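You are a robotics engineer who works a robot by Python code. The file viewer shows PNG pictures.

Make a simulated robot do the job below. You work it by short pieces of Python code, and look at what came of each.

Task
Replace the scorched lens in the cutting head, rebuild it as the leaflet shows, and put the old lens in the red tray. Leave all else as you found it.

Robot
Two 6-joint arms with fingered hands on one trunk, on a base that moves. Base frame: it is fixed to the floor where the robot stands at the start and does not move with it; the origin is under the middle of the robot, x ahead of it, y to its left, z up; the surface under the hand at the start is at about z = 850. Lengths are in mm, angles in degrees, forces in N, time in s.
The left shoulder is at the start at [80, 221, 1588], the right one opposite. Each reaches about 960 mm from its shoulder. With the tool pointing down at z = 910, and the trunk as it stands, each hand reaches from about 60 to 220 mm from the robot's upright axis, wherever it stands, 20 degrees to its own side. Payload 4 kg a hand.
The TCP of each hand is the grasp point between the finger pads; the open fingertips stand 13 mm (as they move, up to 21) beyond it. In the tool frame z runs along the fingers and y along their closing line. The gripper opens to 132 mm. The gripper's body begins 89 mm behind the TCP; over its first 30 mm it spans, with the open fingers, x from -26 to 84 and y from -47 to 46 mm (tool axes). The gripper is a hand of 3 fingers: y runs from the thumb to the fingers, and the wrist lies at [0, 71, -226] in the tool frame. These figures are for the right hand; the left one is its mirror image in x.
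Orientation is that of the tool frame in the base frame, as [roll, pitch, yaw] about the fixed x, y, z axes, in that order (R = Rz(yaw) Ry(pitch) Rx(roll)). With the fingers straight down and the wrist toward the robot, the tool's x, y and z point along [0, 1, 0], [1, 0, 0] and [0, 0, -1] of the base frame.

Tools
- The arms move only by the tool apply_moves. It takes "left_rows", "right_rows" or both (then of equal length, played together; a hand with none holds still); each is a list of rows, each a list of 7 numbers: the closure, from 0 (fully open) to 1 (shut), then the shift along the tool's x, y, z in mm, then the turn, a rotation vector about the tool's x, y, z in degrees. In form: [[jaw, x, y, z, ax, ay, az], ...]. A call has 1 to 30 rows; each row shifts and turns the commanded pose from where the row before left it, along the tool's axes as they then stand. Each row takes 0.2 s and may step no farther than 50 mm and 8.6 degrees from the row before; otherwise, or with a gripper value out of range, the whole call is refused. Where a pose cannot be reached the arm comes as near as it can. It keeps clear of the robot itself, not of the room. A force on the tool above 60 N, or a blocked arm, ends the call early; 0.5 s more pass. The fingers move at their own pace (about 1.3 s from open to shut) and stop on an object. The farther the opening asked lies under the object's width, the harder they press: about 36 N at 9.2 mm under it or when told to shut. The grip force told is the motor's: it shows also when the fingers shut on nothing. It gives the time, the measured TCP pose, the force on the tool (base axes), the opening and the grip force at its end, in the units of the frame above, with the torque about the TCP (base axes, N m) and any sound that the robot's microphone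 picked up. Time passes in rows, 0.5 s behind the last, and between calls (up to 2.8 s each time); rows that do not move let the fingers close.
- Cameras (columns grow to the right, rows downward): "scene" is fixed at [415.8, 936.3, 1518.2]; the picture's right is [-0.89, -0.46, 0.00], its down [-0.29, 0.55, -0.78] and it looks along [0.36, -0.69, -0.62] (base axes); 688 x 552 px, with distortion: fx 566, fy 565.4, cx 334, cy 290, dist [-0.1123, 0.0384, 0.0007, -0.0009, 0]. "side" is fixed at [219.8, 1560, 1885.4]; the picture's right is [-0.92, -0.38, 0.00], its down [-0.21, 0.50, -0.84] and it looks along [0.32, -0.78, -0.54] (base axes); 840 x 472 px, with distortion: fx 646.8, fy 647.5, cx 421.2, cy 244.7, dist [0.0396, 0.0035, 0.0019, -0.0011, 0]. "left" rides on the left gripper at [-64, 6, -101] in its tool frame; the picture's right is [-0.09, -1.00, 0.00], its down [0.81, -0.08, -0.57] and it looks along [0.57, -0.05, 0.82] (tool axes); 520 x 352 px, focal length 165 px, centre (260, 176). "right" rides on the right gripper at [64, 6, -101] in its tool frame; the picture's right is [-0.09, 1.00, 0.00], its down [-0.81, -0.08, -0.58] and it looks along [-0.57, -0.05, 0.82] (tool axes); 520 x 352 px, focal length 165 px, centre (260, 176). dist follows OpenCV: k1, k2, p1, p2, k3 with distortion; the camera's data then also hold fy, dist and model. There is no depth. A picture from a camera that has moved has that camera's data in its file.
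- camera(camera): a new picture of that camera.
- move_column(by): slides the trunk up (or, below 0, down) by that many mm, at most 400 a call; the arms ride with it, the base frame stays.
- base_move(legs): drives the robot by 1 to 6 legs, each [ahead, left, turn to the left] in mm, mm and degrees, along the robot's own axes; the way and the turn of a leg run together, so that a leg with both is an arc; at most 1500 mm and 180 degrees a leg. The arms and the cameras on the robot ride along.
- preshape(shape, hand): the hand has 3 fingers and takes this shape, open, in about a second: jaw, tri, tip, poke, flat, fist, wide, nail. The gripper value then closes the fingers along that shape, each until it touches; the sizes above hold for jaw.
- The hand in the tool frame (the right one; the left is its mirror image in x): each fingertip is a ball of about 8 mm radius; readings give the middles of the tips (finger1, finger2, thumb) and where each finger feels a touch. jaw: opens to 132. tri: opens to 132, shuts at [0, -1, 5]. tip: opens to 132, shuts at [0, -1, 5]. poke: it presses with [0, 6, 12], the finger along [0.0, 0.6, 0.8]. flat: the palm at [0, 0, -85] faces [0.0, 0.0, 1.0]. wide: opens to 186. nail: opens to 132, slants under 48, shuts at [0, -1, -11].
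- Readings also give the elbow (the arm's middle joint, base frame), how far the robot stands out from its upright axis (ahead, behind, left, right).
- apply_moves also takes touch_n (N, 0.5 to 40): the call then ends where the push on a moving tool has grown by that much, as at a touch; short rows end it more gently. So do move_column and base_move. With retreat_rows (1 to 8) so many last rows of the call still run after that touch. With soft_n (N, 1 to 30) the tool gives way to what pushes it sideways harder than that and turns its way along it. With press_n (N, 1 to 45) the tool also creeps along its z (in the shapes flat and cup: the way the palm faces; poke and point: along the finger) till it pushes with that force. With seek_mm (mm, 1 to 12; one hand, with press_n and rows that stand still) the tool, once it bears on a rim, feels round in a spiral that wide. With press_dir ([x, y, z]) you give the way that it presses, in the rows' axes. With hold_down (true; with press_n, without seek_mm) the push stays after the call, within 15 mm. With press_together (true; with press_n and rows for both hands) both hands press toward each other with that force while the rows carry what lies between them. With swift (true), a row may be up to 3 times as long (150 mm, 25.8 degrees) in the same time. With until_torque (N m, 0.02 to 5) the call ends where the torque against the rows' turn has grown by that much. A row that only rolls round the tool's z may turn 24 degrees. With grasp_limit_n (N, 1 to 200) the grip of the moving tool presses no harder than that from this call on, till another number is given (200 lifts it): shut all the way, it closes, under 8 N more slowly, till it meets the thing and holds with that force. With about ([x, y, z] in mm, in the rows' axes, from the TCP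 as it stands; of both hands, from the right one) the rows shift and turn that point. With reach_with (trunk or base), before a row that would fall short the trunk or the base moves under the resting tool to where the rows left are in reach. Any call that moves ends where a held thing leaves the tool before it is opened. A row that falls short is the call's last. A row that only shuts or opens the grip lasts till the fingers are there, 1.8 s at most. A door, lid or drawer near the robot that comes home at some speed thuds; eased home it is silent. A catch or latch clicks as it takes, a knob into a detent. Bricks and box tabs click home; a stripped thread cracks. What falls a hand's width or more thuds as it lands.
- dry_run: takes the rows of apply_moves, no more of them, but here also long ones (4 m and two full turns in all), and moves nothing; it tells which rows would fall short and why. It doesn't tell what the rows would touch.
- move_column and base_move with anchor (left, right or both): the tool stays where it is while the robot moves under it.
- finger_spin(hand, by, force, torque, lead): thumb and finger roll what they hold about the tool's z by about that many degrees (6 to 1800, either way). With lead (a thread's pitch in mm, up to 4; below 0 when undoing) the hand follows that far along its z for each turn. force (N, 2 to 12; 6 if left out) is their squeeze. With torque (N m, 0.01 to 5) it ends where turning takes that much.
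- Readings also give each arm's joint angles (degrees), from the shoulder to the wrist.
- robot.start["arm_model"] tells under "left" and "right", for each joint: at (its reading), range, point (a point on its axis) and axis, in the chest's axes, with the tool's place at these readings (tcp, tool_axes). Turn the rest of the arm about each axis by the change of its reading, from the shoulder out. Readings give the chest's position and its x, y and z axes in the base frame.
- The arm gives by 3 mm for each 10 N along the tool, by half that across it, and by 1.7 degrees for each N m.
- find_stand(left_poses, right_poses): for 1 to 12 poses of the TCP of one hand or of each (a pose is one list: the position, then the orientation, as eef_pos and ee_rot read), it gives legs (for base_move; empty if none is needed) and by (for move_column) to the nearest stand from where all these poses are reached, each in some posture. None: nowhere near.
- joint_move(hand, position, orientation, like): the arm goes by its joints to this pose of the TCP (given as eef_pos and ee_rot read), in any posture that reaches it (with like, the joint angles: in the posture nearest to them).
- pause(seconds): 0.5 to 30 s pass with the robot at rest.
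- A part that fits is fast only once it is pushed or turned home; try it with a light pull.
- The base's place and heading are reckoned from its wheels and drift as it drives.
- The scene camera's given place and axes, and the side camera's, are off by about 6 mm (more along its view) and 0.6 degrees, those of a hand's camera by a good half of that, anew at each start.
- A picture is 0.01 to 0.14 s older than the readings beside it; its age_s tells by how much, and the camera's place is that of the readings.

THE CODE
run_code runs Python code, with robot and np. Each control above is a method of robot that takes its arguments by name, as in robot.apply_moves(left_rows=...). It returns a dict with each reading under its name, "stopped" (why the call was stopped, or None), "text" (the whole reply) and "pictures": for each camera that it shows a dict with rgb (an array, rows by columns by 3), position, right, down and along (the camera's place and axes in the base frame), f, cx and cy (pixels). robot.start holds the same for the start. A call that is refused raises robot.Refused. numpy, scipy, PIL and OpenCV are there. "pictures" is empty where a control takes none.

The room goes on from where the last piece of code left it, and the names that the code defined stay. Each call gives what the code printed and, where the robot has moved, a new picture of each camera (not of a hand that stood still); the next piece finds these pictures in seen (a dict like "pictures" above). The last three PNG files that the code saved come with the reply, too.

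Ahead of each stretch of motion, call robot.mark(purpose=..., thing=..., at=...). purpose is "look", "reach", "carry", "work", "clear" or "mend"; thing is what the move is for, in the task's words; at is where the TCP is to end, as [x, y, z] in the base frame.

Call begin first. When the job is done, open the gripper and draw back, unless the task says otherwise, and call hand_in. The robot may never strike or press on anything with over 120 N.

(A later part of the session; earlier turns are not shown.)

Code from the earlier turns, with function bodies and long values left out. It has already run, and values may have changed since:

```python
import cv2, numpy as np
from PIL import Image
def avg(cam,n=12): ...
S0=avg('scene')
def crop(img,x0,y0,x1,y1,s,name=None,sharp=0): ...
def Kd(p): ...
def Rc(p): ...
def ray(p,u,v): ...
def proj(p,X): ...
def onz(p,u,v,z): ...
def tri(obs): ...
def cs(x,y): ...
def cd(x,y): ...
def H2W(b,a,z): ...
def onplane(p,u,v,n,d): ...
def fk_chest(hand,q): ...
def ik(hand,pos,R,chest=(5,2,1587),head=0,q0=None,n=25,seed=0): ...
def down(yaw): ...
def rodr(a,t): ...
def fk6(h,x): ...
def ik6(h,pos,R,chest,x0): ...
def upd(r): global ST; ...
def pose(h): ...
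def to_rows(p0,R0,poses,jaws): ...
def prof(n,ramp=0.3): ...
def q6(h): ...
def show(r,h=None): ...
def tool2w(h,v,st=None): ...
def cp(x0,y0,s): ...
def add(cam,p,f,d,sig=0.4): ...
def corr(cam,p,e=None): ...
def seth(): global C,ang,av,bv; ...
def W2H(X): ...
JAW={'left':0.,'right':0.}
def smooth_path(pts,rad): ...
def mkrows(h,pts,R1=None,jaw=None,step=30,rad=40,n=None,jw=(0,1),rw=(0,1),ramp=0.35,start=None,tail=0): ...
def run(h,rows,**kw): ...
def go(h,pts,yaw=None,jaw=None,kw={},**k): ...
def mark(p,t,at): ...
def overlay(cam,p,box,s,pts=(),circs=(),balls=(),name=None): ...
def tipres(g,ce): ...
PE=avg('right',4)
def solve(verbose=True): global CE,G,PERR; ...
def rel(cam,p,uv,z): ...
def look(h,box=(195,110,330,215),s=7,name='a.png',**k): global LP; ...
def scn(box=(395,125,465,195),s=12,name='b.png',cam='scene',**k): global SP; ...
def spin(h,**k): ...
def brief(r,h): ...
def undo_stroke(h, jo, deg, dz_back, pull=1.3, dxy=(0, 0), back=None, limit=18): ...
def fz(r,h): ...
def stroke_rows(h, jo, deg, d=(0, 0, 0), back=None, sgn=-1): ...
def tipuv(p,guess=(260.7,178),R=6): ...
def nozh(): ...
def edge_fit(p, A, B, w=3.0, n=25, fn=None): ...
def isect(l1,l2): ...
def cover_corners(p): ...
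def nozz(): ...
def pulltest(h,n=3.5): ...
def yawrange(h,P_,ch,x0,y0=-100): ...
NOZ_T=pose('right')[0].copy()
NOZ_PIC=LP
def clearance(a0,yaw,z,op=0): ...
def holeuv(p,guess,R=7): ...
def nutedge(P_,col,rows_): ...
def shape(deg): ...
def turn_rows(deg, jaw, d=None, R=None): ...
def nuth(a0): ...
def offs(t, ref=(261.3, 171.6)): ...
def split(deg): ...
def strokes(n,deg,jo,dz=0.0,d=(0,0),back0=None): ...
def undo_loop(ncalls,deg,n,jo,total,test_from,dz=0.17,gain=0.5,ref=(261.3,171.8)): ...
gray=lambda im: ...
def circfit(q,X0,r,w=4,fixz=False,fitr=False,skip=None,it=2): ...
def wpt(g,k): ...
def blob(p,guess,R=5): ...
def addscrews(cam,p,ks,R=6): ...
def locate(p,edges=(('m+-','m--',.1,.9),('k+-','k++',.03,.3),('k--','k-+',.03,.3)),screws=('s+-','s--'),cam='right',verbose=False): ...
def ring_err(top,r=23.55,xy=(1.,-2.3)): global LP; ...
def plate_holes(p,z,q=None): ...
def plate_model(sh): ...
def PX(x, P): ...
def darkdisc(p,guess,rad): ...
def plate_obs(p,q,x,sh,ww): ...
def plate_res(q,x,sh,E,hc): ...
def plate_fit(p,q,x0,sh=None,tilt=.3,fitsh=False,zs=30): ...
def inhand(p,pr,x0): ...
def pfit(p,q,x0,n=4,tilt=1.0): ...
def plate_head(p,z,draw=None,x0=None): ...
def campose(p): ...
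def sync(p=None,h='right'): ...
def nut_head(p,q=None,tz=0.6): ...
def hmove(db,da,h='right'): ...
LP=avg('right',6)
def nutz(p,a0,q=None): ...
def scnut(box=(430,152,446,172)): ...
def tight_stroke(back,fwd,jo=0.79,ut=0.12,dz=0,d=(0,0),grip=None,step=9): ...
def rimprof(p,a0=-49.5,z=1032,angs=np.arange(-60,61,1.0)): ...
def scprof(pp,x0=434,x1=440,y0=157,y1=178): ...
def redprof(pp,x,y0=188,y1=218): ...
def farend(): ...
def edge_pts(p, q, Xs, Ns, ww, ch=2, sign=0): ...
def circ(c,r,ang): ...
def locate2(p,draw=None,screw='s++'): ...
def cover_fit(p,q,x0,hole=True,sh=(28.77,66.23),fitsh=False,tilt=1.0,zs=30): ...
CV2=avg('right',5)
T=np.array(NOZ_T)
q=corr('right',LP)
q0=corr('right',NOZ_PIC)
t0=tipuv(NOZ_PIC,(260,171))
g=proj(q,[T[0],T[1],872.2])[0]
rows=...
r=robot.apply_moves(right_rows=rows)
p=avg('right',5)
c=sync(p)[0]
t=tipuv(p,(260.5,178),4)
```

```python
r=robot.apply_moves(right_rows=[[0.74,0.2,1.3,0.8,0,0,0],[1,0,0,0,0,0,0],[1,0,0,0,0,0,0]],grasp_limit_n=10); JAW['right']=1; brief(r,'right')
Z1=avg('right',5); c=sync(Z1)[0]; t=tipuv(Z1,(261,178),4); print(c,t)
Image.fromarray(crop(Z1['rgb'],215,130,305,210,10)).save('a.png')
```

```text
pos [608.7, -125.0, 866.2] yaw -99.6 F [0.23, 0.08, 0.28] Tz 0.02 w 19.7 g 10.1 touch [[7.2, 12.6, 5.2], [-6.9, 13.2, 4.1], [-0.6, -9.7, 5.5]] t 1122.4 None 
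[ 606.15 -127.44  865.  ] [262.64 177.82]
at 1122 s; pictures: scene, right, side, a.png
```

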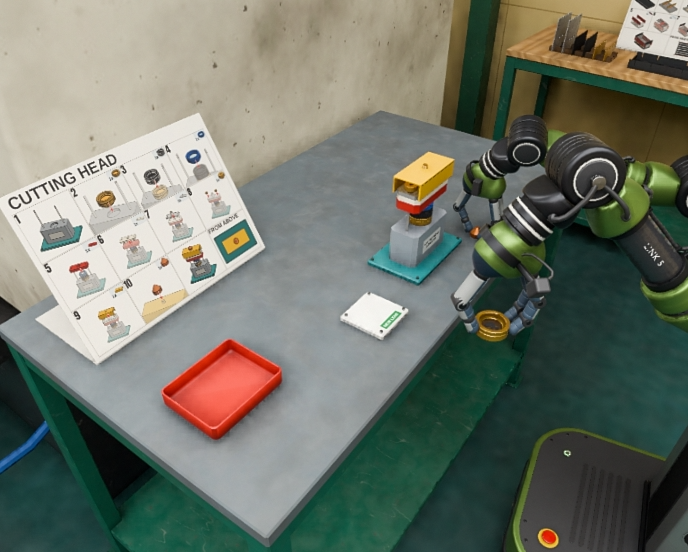

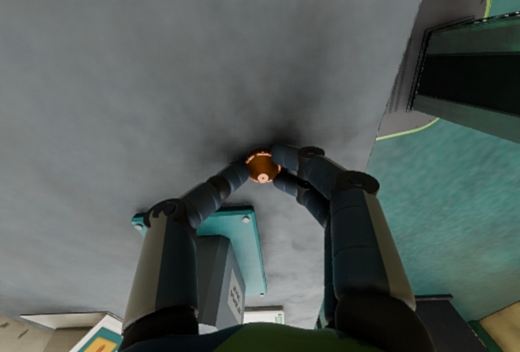

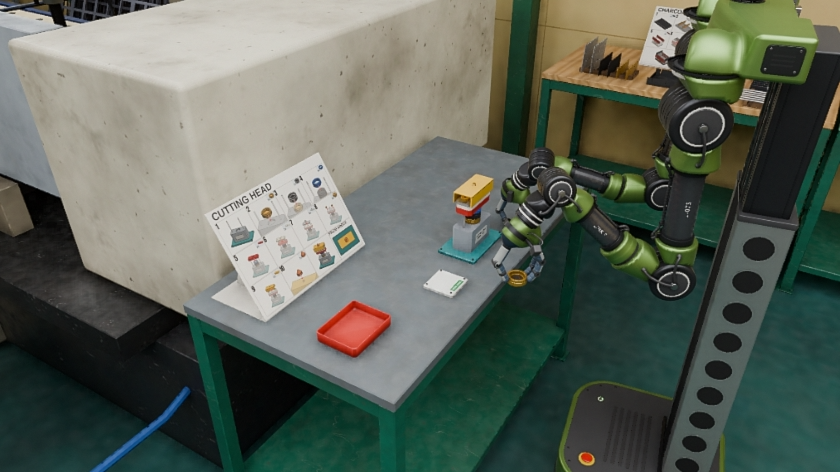

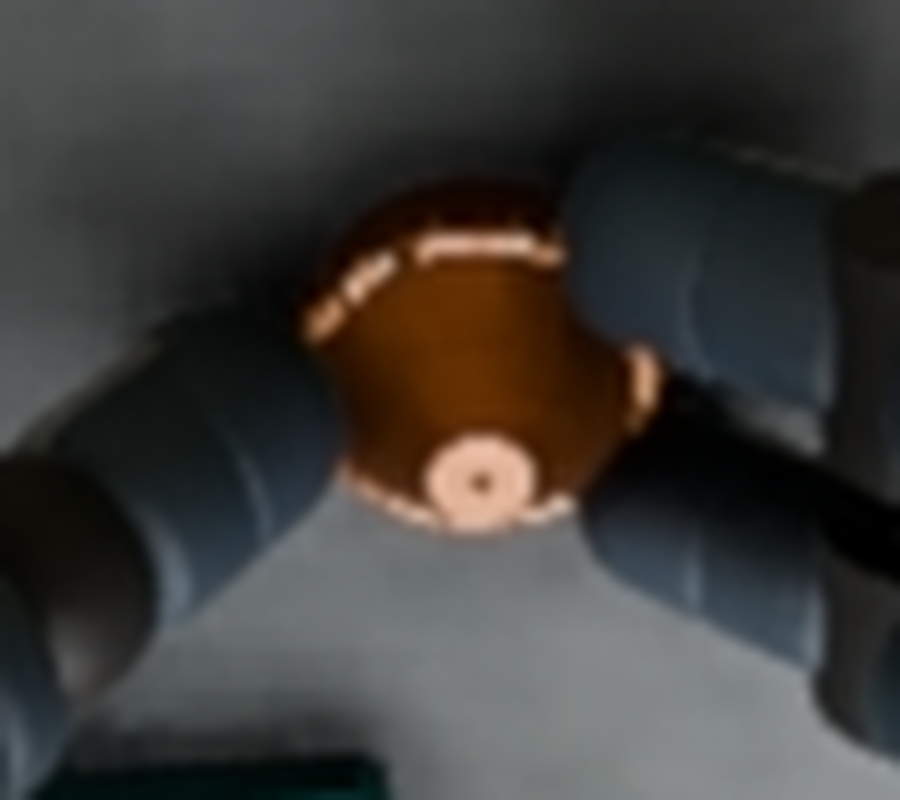

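```python
tg=H2W(1.2,0.2,1073)
mark('carry','nozzle',[tg[0],tg[1],1066])
r=robot.apply_moves(right_rows=[[1,0,0,-d,0,0,0] for d in (2,4,6,8)]); brief(r,'right')
p=avg('right',4); sync(p); t=tipuv(p,(262,178),4); print(t)
if abs(t[0]-262.6)<1.5 and abs(t[1]-177.8)<1.5:
    p,R=pose('right')
    rows=mkrows('right',[[p[0],p[1],1010],H2W(-50,-95,1092),[tg[0],tg[1],1092],tg],down(-81.5),step=26,rad=22,rw=(0.15,0.85))
    print(len(rows), robot.dry_run(right_rows=rows)['text'][:80]); r=run('right',rows)
look('right',box=(150,20,370,260),s=4); c,e=sync(LP); print(W2H(c),e,tipuv(LP,(262,178),4))
scn(box=(395,130,455,190),s=14)
```

```text
pos [607.2, -125.0, 885.5] yaw -99.6 F [-0.7, 0.3, -0.7] Tz 0.03 w 20.0 g 9.8 touch [[6.4, 12.2, 5.4], [-7.2, 12.0, 4.8], [-0.3, -10.6, 5.5]] t 1123.8 None 
[261.48 177.64]
19 every row is in reach
right fingertips at the last pose, as now bent (base frame
right pos [703.9, -0.4, 1072.8] rot [179.9, 0.3, -81.7] F [0.0, 0.0, -0.6] T [-0.02, 0.0, 0.02] w 19.8 g 9.8 tips [[12.3, 16.0, 4.5], [-11.9, 16.1, 5.2], [0.6, -17.0, 2.2]]
t 1128.8 stopped None | chest axes: [[1.0, 0.0004, -0.0022], [-0.0004, 1.0, -0.0008], [0.0022, 0.0008, 1.0]]
  >> ["right joints allow a turn about the tool's z of: [60.0, 0.0]"] ['right_touch: [[7.0, 11.4, 4.5], [-6.4, 12.0, 5.6], [0.6, -11.3, 6.6]]']
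  H: [   3.25    0.51 1072.8 ]
[   3.8    -0.37 1073.42] [-179.96    0.2   -81.6 ] [260.92 177.61]
at 1129 s; pictures: scene, right, side, a.png, b.png
```

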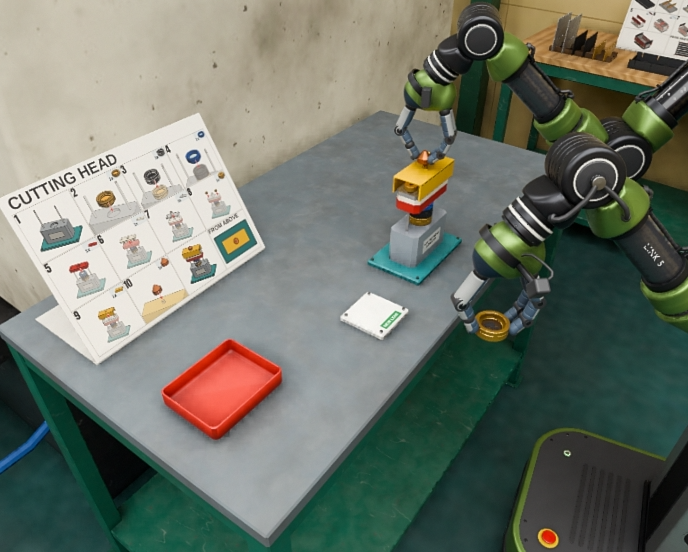

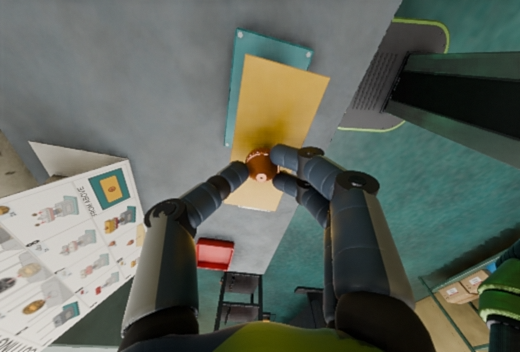

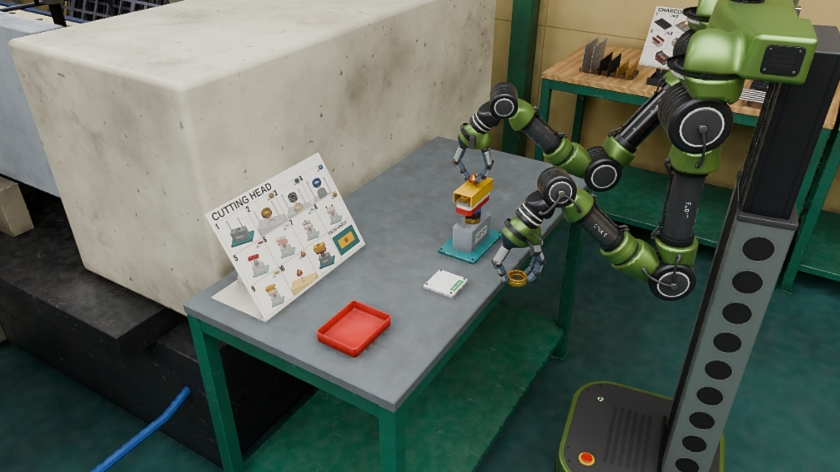

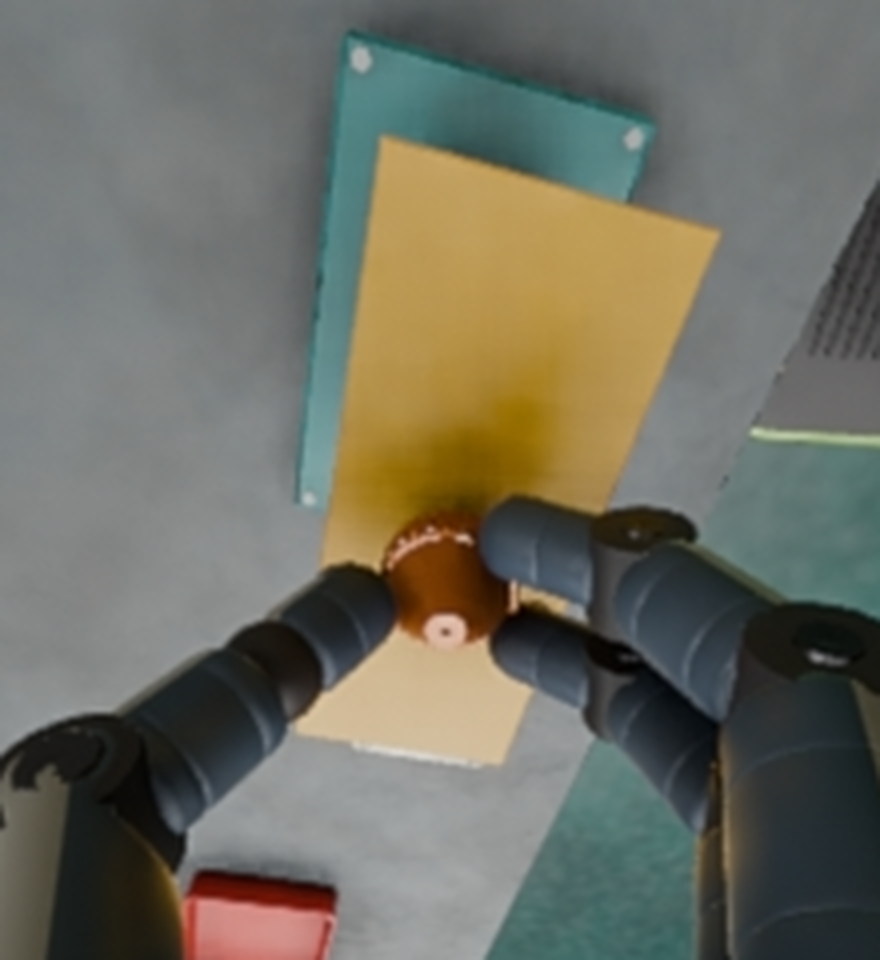

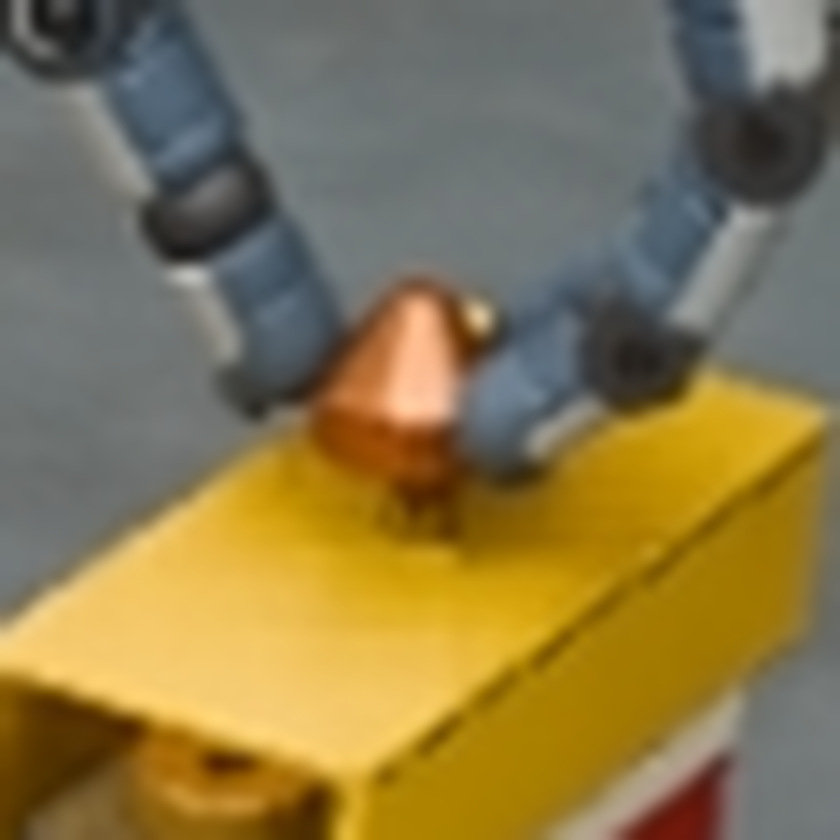

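```python
def studuv(p,g):
    im=p['rgb'].astype(float); x,y=int(round(g[0])),int(round(g[1])); c=im[y-8:y+9,x-8:x+9]; w=np.clip((c[...,2]-np.percentile(c[...,2],62))/15,0,1)
    yy,xx=np.mgrid[y-8:y+9,x-8:x+9]; return np.array([(w*xx).sum(),(w*yy).sum()])/w.sum()
q=locate(CV2,edges=()); xcv=cover_fit(CV2,q,[0,0,1046.7,0,0,0],zs=.3); su=studuv(CV2,(260,186)); S=W2H(onz(q,*su,1053.2)); print('stud',su,S,S-xcv[:3])
q=locate(PE,edges=()); xe=cover_fit(PE,q,[0,0,1046.9,0,0,0],zs=.3); te=tipuv(PE,(260.5,179),4); print('PE tip',te,W2H(onz(q,*te,1068.6)),campose(PE)[0])
def noz_head(p,tz=7.2):
    q=locate(p,edges=(),screws=('s+-','s--','s++'),verbose=True); x=cover_fit(p,q,[0,0,1046.7,0,0,0],zs=.3,tilt=.4)
    t=tipuv(p,(261,178),4); z=campose(p)[0][2]+q['position'][2]-corr('right',p)['position'][2]+tz
    X=W2H(onz(q,*t,z)); print(' tip',t,X,'from the cover',X[:2]-x[:2]); return X,x,q,t
X,x,q,t=noz_head(LP)
qs_=corr('scene',SP)
for dz in (-2,0,2): print(dz,proj(qs_,onz(q,*t,X[2]+dz))[0])
print('orig',proj(qs_,H2W(0,0,1068.6))[0])
Image.fromarray(np.hstack([crop(pp['rgb'],410,143,440,173,22) for pp in (S0,SP)])).save('a.png')
Image.fromarray(np.hstack([crop(pp['rgb'],238,145,284,190,14) for pp in (Z1,LP)])).save('b.png')
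```

```text
cover [   0.33   -0.41 1046.1    -0.37   -0.13    0.26] [28.77 66.23] 0.62 52 hole uv [259.92 180.73]
stud [260.   186.53] [   0.16   -1.14 1053.2 ] [-0.17 -0.73  7.1 ]
 cover [  -0.05    0.02 1047.11   -0.17   -0.02    0.36] [28.77 66.23] 1.67 52 hole uv [260.01 162.38]
PE tip [260.3  178.94] [  -0.19    0.5  1068.6 ] [ 698.76   -0.39 1059.5 ]
locate [-0.3, -0.25, 0.21, -0.03, 0.07, -0.19] rms 10.16
 cover [   0.88   -0.28 1046.28   -0.39   -0.18   -0.12] [28.77 66.23] 0.63 40 hole uv [264.33 154.71]
 tip [260.92 177.61] [   4.21    0.3  1080.31] from the cover [3.33 0.58]
-2 [423.74 151.41]
0 [424.05 150.11]
2 [424.35 148.8 ]
orig [425.54 156.45]
at 1129 s; pictures: a.png, b.png
```

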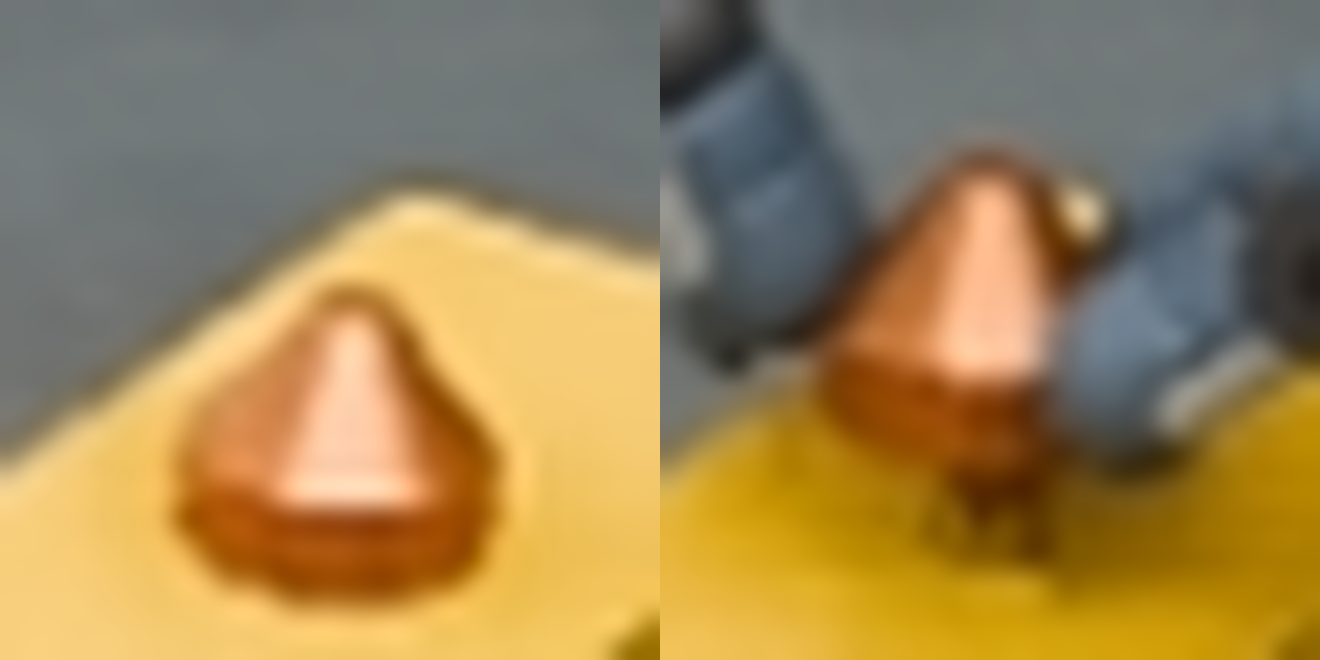

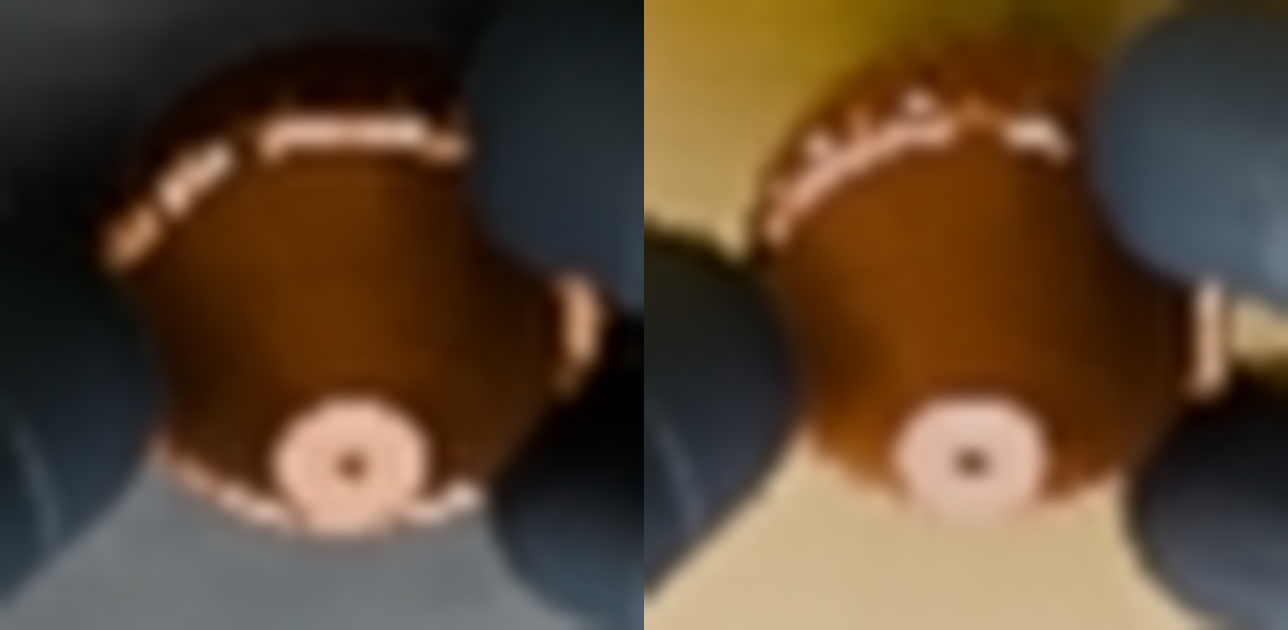

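```python
def noz_head(p,tz=7.2,verbose=False):
    q=locate(p,edges=(),verbose=verbose); x=cover_fit(p,q,[0,0,1046.7,0,0,0],zs=.3,tilt=.4)
    t=tipuv(p,(261,178),4); z=campose(p)[0][2]+q['position'][2]-corr('right',p)['position'][2]+tz
    X=W2H(onz(q,*t,z)); print(' tip',t,X,'from the cover',X[:2]-x[:2]); return X,x,q,t
d=hmove(-2.6,-0.8)
r=robot.apply_moves(right_rows=[[1,d[0]*.6,d[1]*.6,1.2,0,0,0],[1,d[0]*.4,d[1]*.4,1.2,0,0,0],[1,0,0,0.6,0,0,0]]); brief(r,'right')
LP=avg('right',6); print(sync(LP)); X,x,q,t=noz_head(LP,verbose=True)
scn(box=(410,143,440,173),s=22)
```

```text
pos [701.2, -0.5, 1071.4] yaw -81.7 F [0.3, 0.6, -0.1] Tz 0.01 w 19.8 g 10.3 touch [[7.0, 11.5, 4.3], [-6.7, 12.3, 5.4], [-0.8, -11.1, 6.5]] t 1129.8 None 
(array([ 701.2 ,   -2.01, 1070.98]), array([-179.92,    0.15,  -81.7 ]))
locate [-0.01, 0.07, 0.01, 0.0, -0.02, 0.02] rms 0.12
 cover [   0.2    -0.27 1047.     -0.26    0.15    0.31] [28.77 66.23] 0.59 41 hole uv [261.02 156.76]
 tip [260.92 177.61] [   0.74   -0.77 1078.21] from the cover [ 0.54 -0.5 ]
at 1130 s; pictures: scene, side, b.png
```

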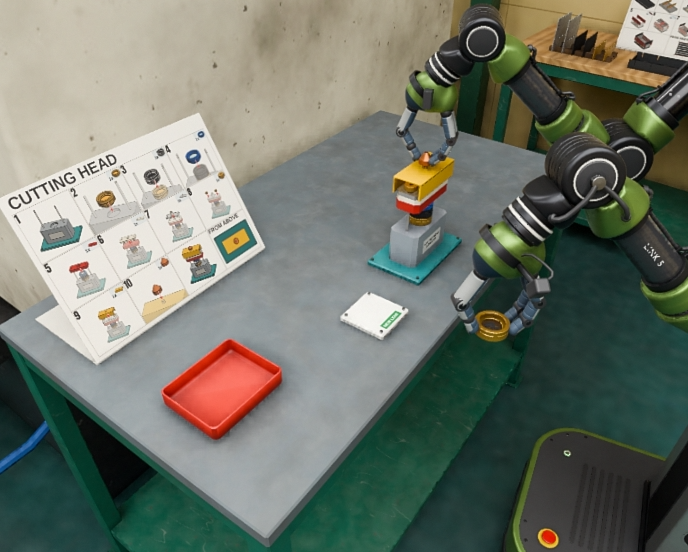

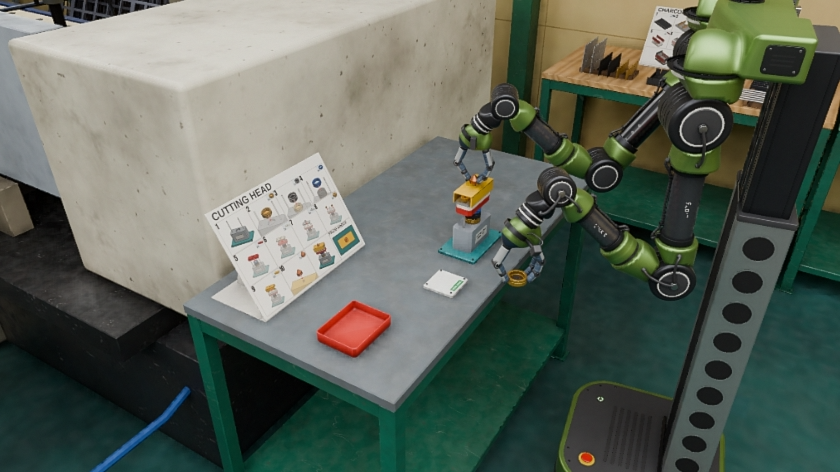

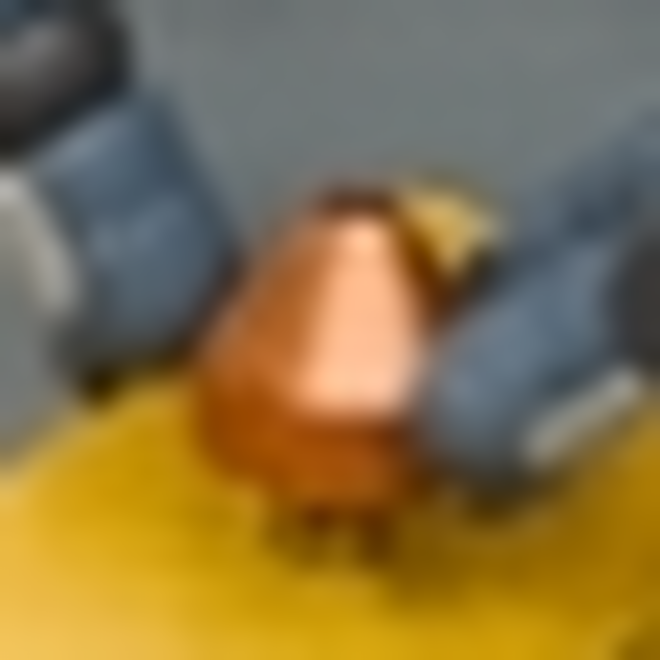

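```python
r=robot.apply_moves(right_rows=[[1,0,0,1.0,0,0,0]]*9,touch_n=3); brief(r,'right')
look('right',box=(215,130,305,210),s=9); print(sync(LP)); X,x,q,t=noz_head(LP,verbose=True)
scn(box=(410,143,440,173),s=22)
```

```text
pos [700.4, -0.1, 1066.5] yaw -81.7 F [3.0, 0.5, 0.1] Tz -0.03 w 19.2 g 10.1 touch [[7.8, 12.4, 6.1], [-7.0, 12.2, 5.5], [-0.4, -11.1, 6.5]] t 1131.6 stopped in row 7 (right hand): the force on the tool changed by as much as was asked; the commanded pose now lies on the row's line, as far along as the tool got 
(array([ 700.27,   -1.05, 1066.42]), array([-179.88,    0.18,  -81.7 ]))
locate [-0.64, -0.36, -0.62, -0.03, 0.06, -0.02] rms 0.39
 cover [   0.2    -0.24 1046.88   -0.37   -0.04    0.35] [28.77 66.23] 0.57 41 hole uv [261.   158.99]
 tip [261.46 177.41] [   0.28   -0.84 1073.92] from the cover [ 0.07 -0.6 ]
at 1132 s; pictures: scene, right, side, a.png, b.png
```

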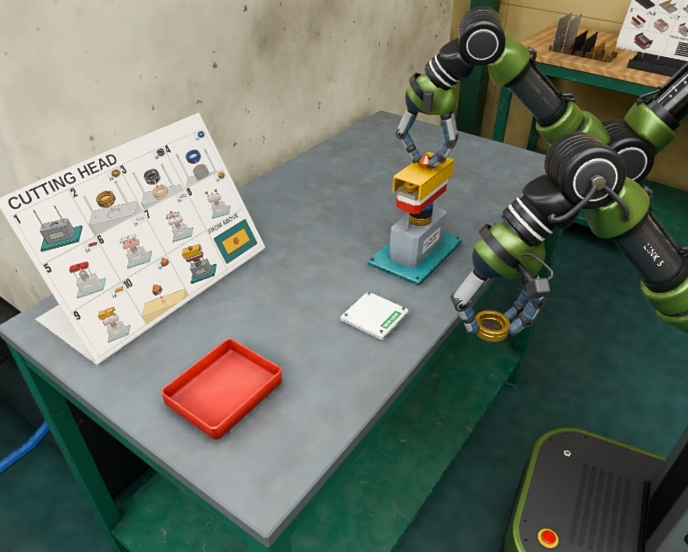

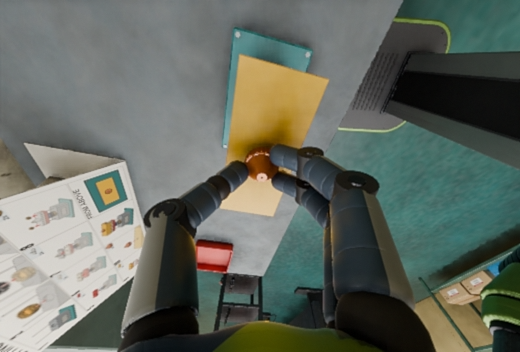

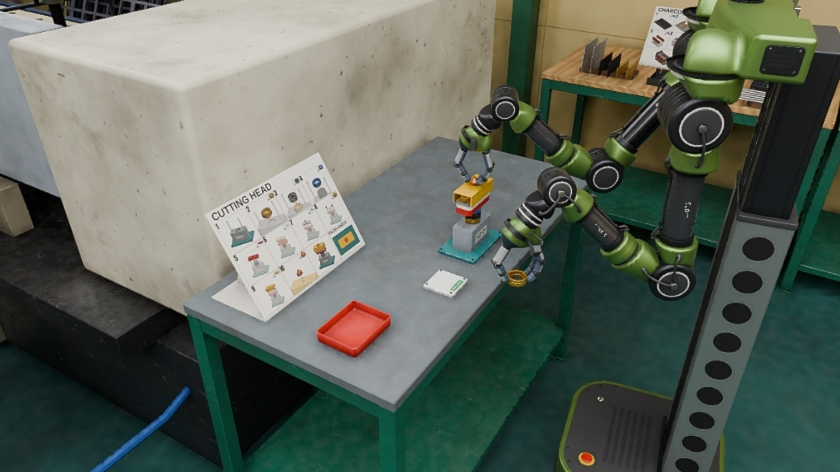

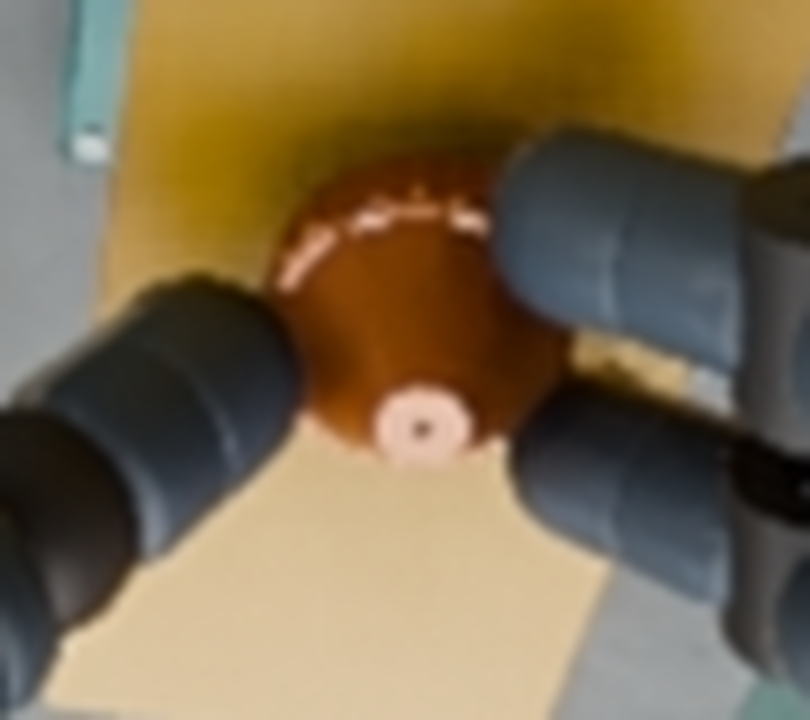

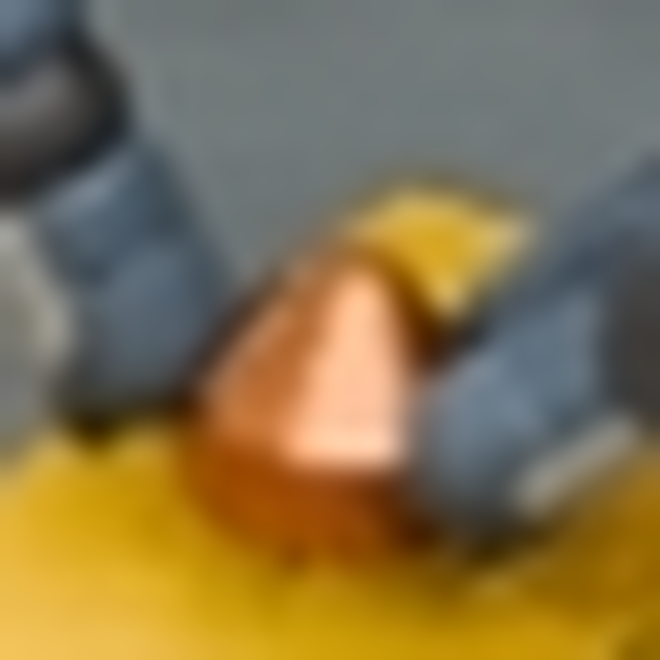

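```python
mark('work','nozzle',[700.4,-0.3,1061.5])
R=pose('right')[1]; d=R.T@np.array([0.4,0.1,0])
r=robot.apply_moves(right_rows=[[1,d[0],d[1],0,0,0,0]]+[[1,0,0,0,0,0,a] for a in (6,11,13,13,12,6)],press_n=3); brief(r,'right'); NZ=61
look('right',box=(215,130,305,210),s=9); print(sync(LP),tipuv(LP,(261,178),4))
scn(box=(410,143,440,173),s=22)
```

```text
pos [702.0, -1.8, 1065.5] yaw -142.5 F [0.0, -3.1, 2.4] Tz 0.01 w 19.7 g 10.3 touch [[8.0, 11.2, 6.2], [-7.6, 10.7, 5.9], [-0.2, -10.5, 6.0]] t 1133.5 None 
(array([ 699.65,   -3.03, 1066.25]), array([ 179.92,   -0.04, -142.59])) [256.46 173.76]
at 1133 s; pictures: scene, right, side, a.png, b.png
```

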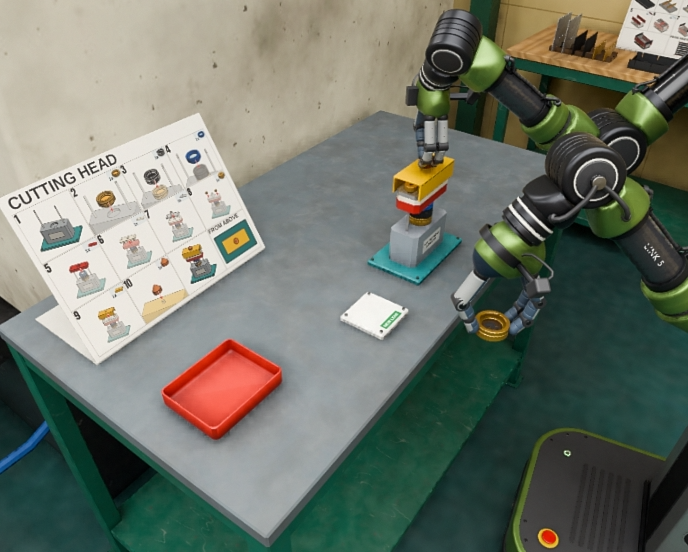

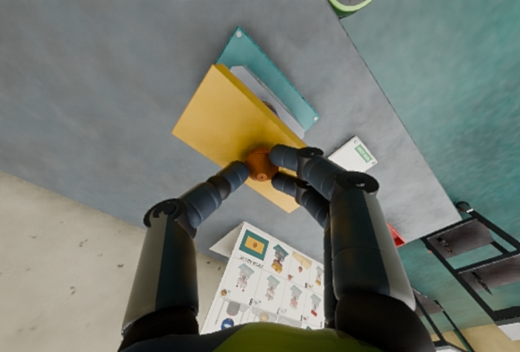

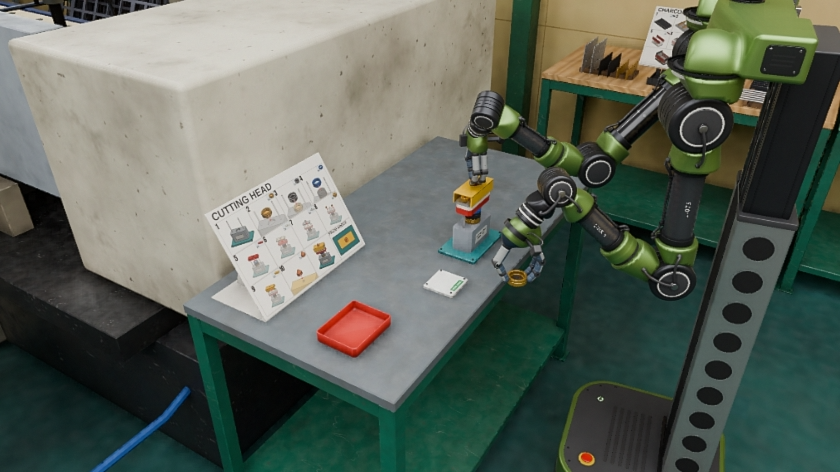

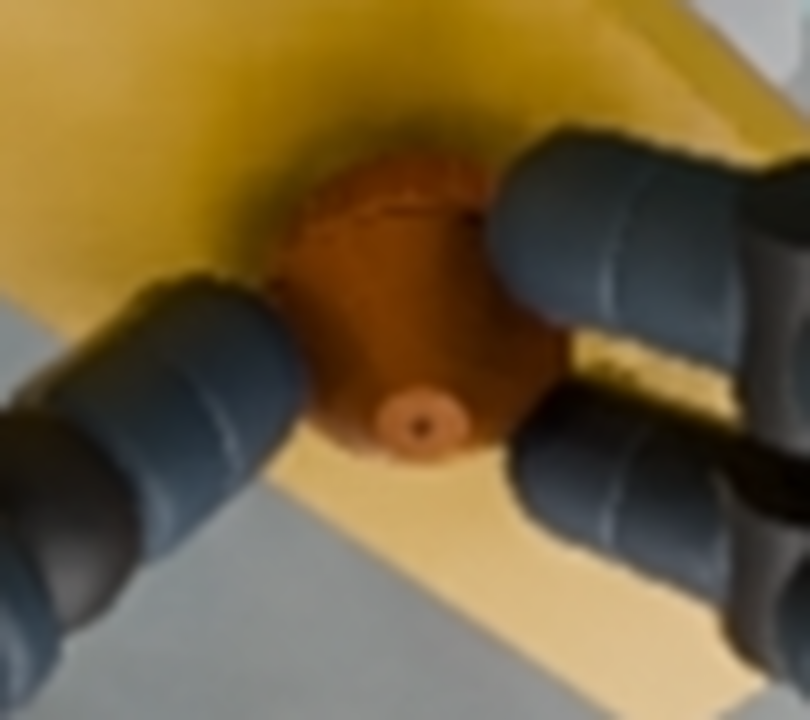

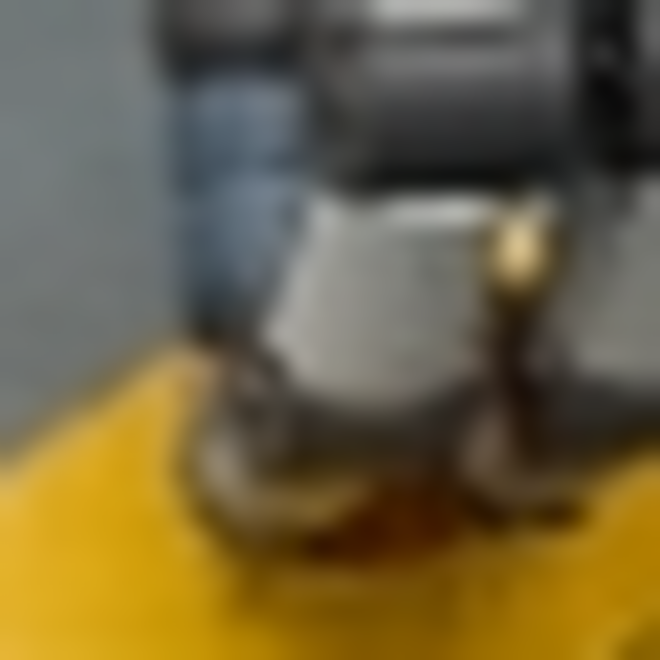

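```python
rows=[[0.75,0,0,0,0,0,0],[0.75,0,0,1.5,0,0,-8]]+[[0.75,0,0,0,0,0,-a] for a in (22,22,9)]
r=robot.apply_moves(right_rows=rows); JAW['right']=0.75; brief(r,'right')
look('right',box=(215,130,305,210),s=9); print(sync(LP))
def nozz2(p):
    q=locate(p,edges=()); x=cover_fit(p,q,[0,0,1046.7,0,0,0],zs=.3,tilt=.4); t=tipuv(p,(261,179),5)
    o,dv=ray(q,*t); A=H2W(x[0]-.1,x[1]-.4,0); s=((A-o)[:2]@dv[:2])/(dv[:2]@dv[:2]); X=o+s*dv
    return t,round(float(X[2]-x[2]),2),round(float(np.linalg.norm((X-A)[:2])),2)
print(nozz2(LP))
scn(box=(410,143,440,173),s=22)
def tipprof(pp): 
    c=pp['rgb'][150:173,424:427].astype(float); return (c[...,1]/(c[...,0]+1)*100).mean(1).round().astype(int)
print(tipprof(S0),tipprof(SP),sep='\n')
```

```text
pos [700.9, -1.1, 1062.5] yaw -81.2 F [0.5, -0.5, -0.1] Tz 0.01 w 33.4 g 0.0 touch None t 1136.7 None 
(array([ 700.73,    0.31, 1061.88]), array([179.8 ,   0.  , -81.23]))
 cover [   0.28    0.06 1046.72   -0.3     0.06    0.23] [28.77 66.23] 1.38 44 hole uv [261.13 161.56]
(array([261.76, 180.54]), 26.39, 0.16)
[104 101  94  88  85  81  70  70  75  77  78  79  79  80  81  80  54  46  48  49  68  79  82]
[105 102  95  85  72  68  70  72  73  73  75  75  78  78  60  46  46  48  56  69  74  76  77]
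at 1137 s; pictures: scene, right, side, a.png, b.png
```

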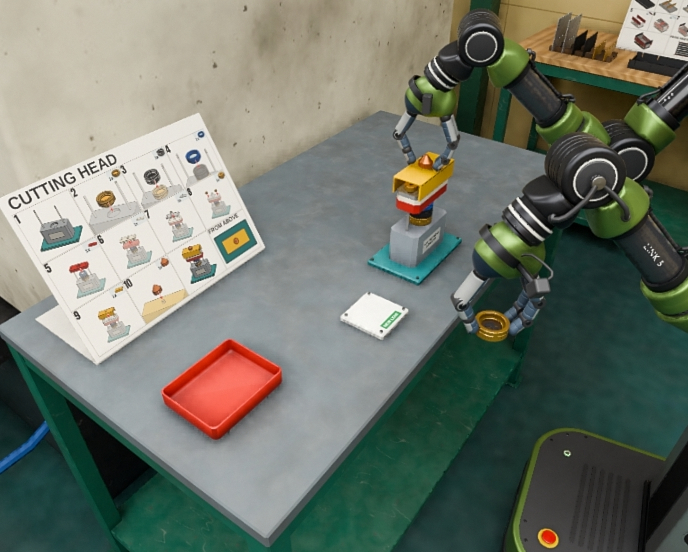

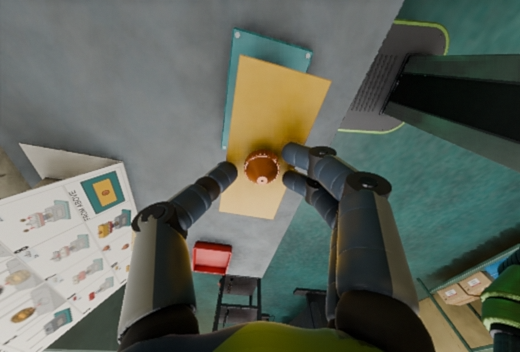

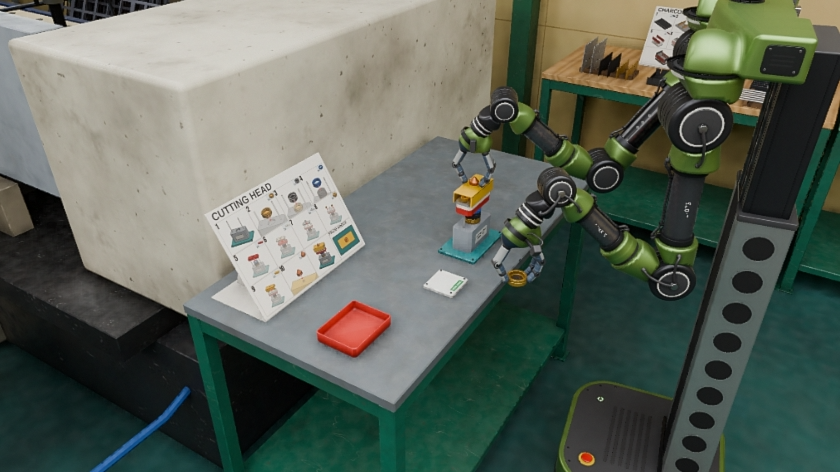

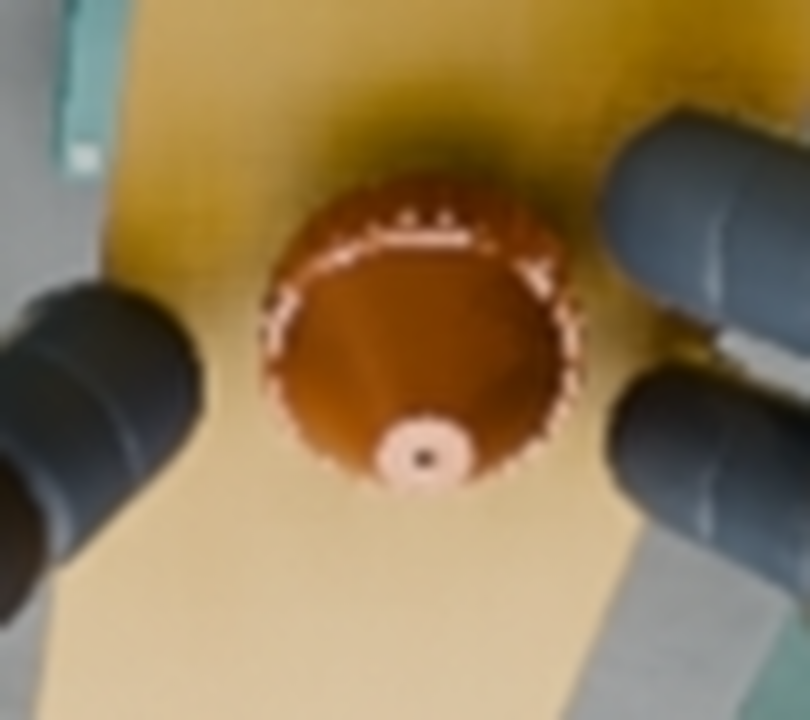

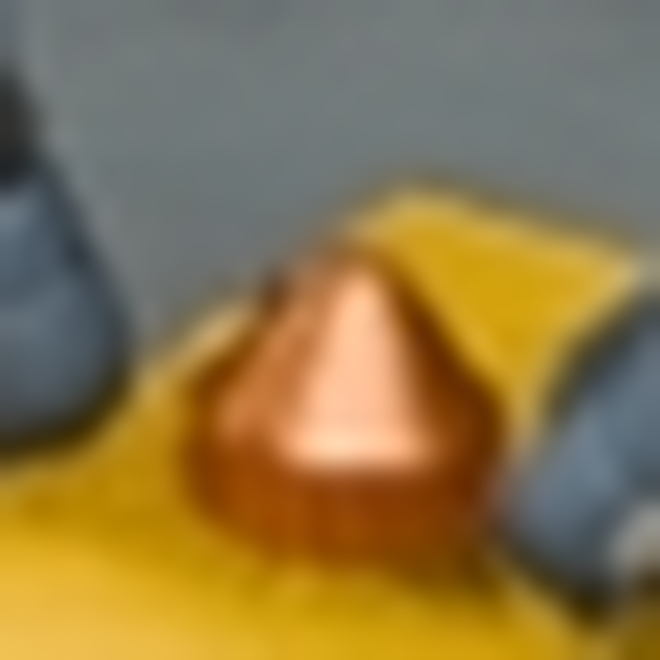

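```python
def dotuv(p,g=(261.5,179),R=4):
    im=p['rgb'].astype(float)[...,0]; dog=cv2.GaussianBlur(im,(0,0),1.8)-cv2.GaussianBlur(im,(0,0),.7); x,y=int(round(g[0])),int(round(g[1]))
    b=p['rgb'].astype(float); pink=cv2.GaussianBlur(b[...,0]-b[...,1],(0,0),2)
    sc=dog[y-R:y+R+1,x-R:x+R+1]*(pink[y-R:y+R+1,x-R:x+R+1]>15); j,i=np.unravel_index(sc.argmax(),sc.shape); x+=i-R;y+=j-R
    w=np.maximum(0,dog[y-1:y+2,x-1:x+2]); yy,xx=np.mgrid[y-1:y+2,x-1:x+2]; return (np.array([(w*xx).sum(),(w*yy).sum()])/w.sum()).round(1)
rows=[[0.75,0,0,-0.4,0,0,0],[1,0,0,0,0,0,0]]+[[1,0,0,0,0,0,a] for a in split(61)]+strokes(2,61,0.76)
r=robot.apply_moves(right_rows=rows,grasp_limit_n=12); JAW['right']=1; brief(r,'right'); NZ+=183
for i in range(2):
    p=avg('right',4); t=dotuv(p); print(NZ,sync(p)[0],t)
    if r['stopped'] or abs(r['right_torque'][2])>0.11 or abs(r['right_wrist_force'][2])>4 or r['right_gripper_width']<17: break
    r=robot.apply_moves(right_rows=strokes(3,61,0.76)); brief(r,'right'); NZ+=183
look('right',box=(215,130,305,210),s=9); print(NZ,sync(LP)[0],dotuv(LP))
```

```text
pos [700.9, -1.9, 1063.2] yaw -142.5 F [-0.7, -1.8, -0.6] Tz 0.01 w 17.3 g 11.8 touch [[7.1, 12.2, 5.2], [-7.5, 11.3, 5.3], [0.3, -11.4, 3.6]] t 1146.7 None 
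244 [ 700.39   -2.88 1063.12] [261.4 179.9]
 pos [699.7, -1.8, 1064.5] yaw -142.8 F [-2.2, -0.2, -0.3] Tz 0.06 w 19.7 g 11.5 touch [[8.5, 12.3, 4.8], [-8.5, 10.7, 4.8], [1.8, -11.6, 3.9]] t 1158.0 None 
427 [ 698.92   -3.52 1063.06] [261.1 178.5]
 pos [700.0, -1.4, 1063.0] yaw -142.4 F [0.0, -3.4, 0.7] Tz 0.03 w 19.5 g 11.3 touch [[9.2, 12.2, 6.3], [-9.1, 11.6, 6.1], [-0.1, -11.5, 5.7]] t 1170.0 None 
610 [ 700.17   -3.52 1064.08] [261.9 177.8]
at 1170 s; pictures: scene, right, side, a.png
```

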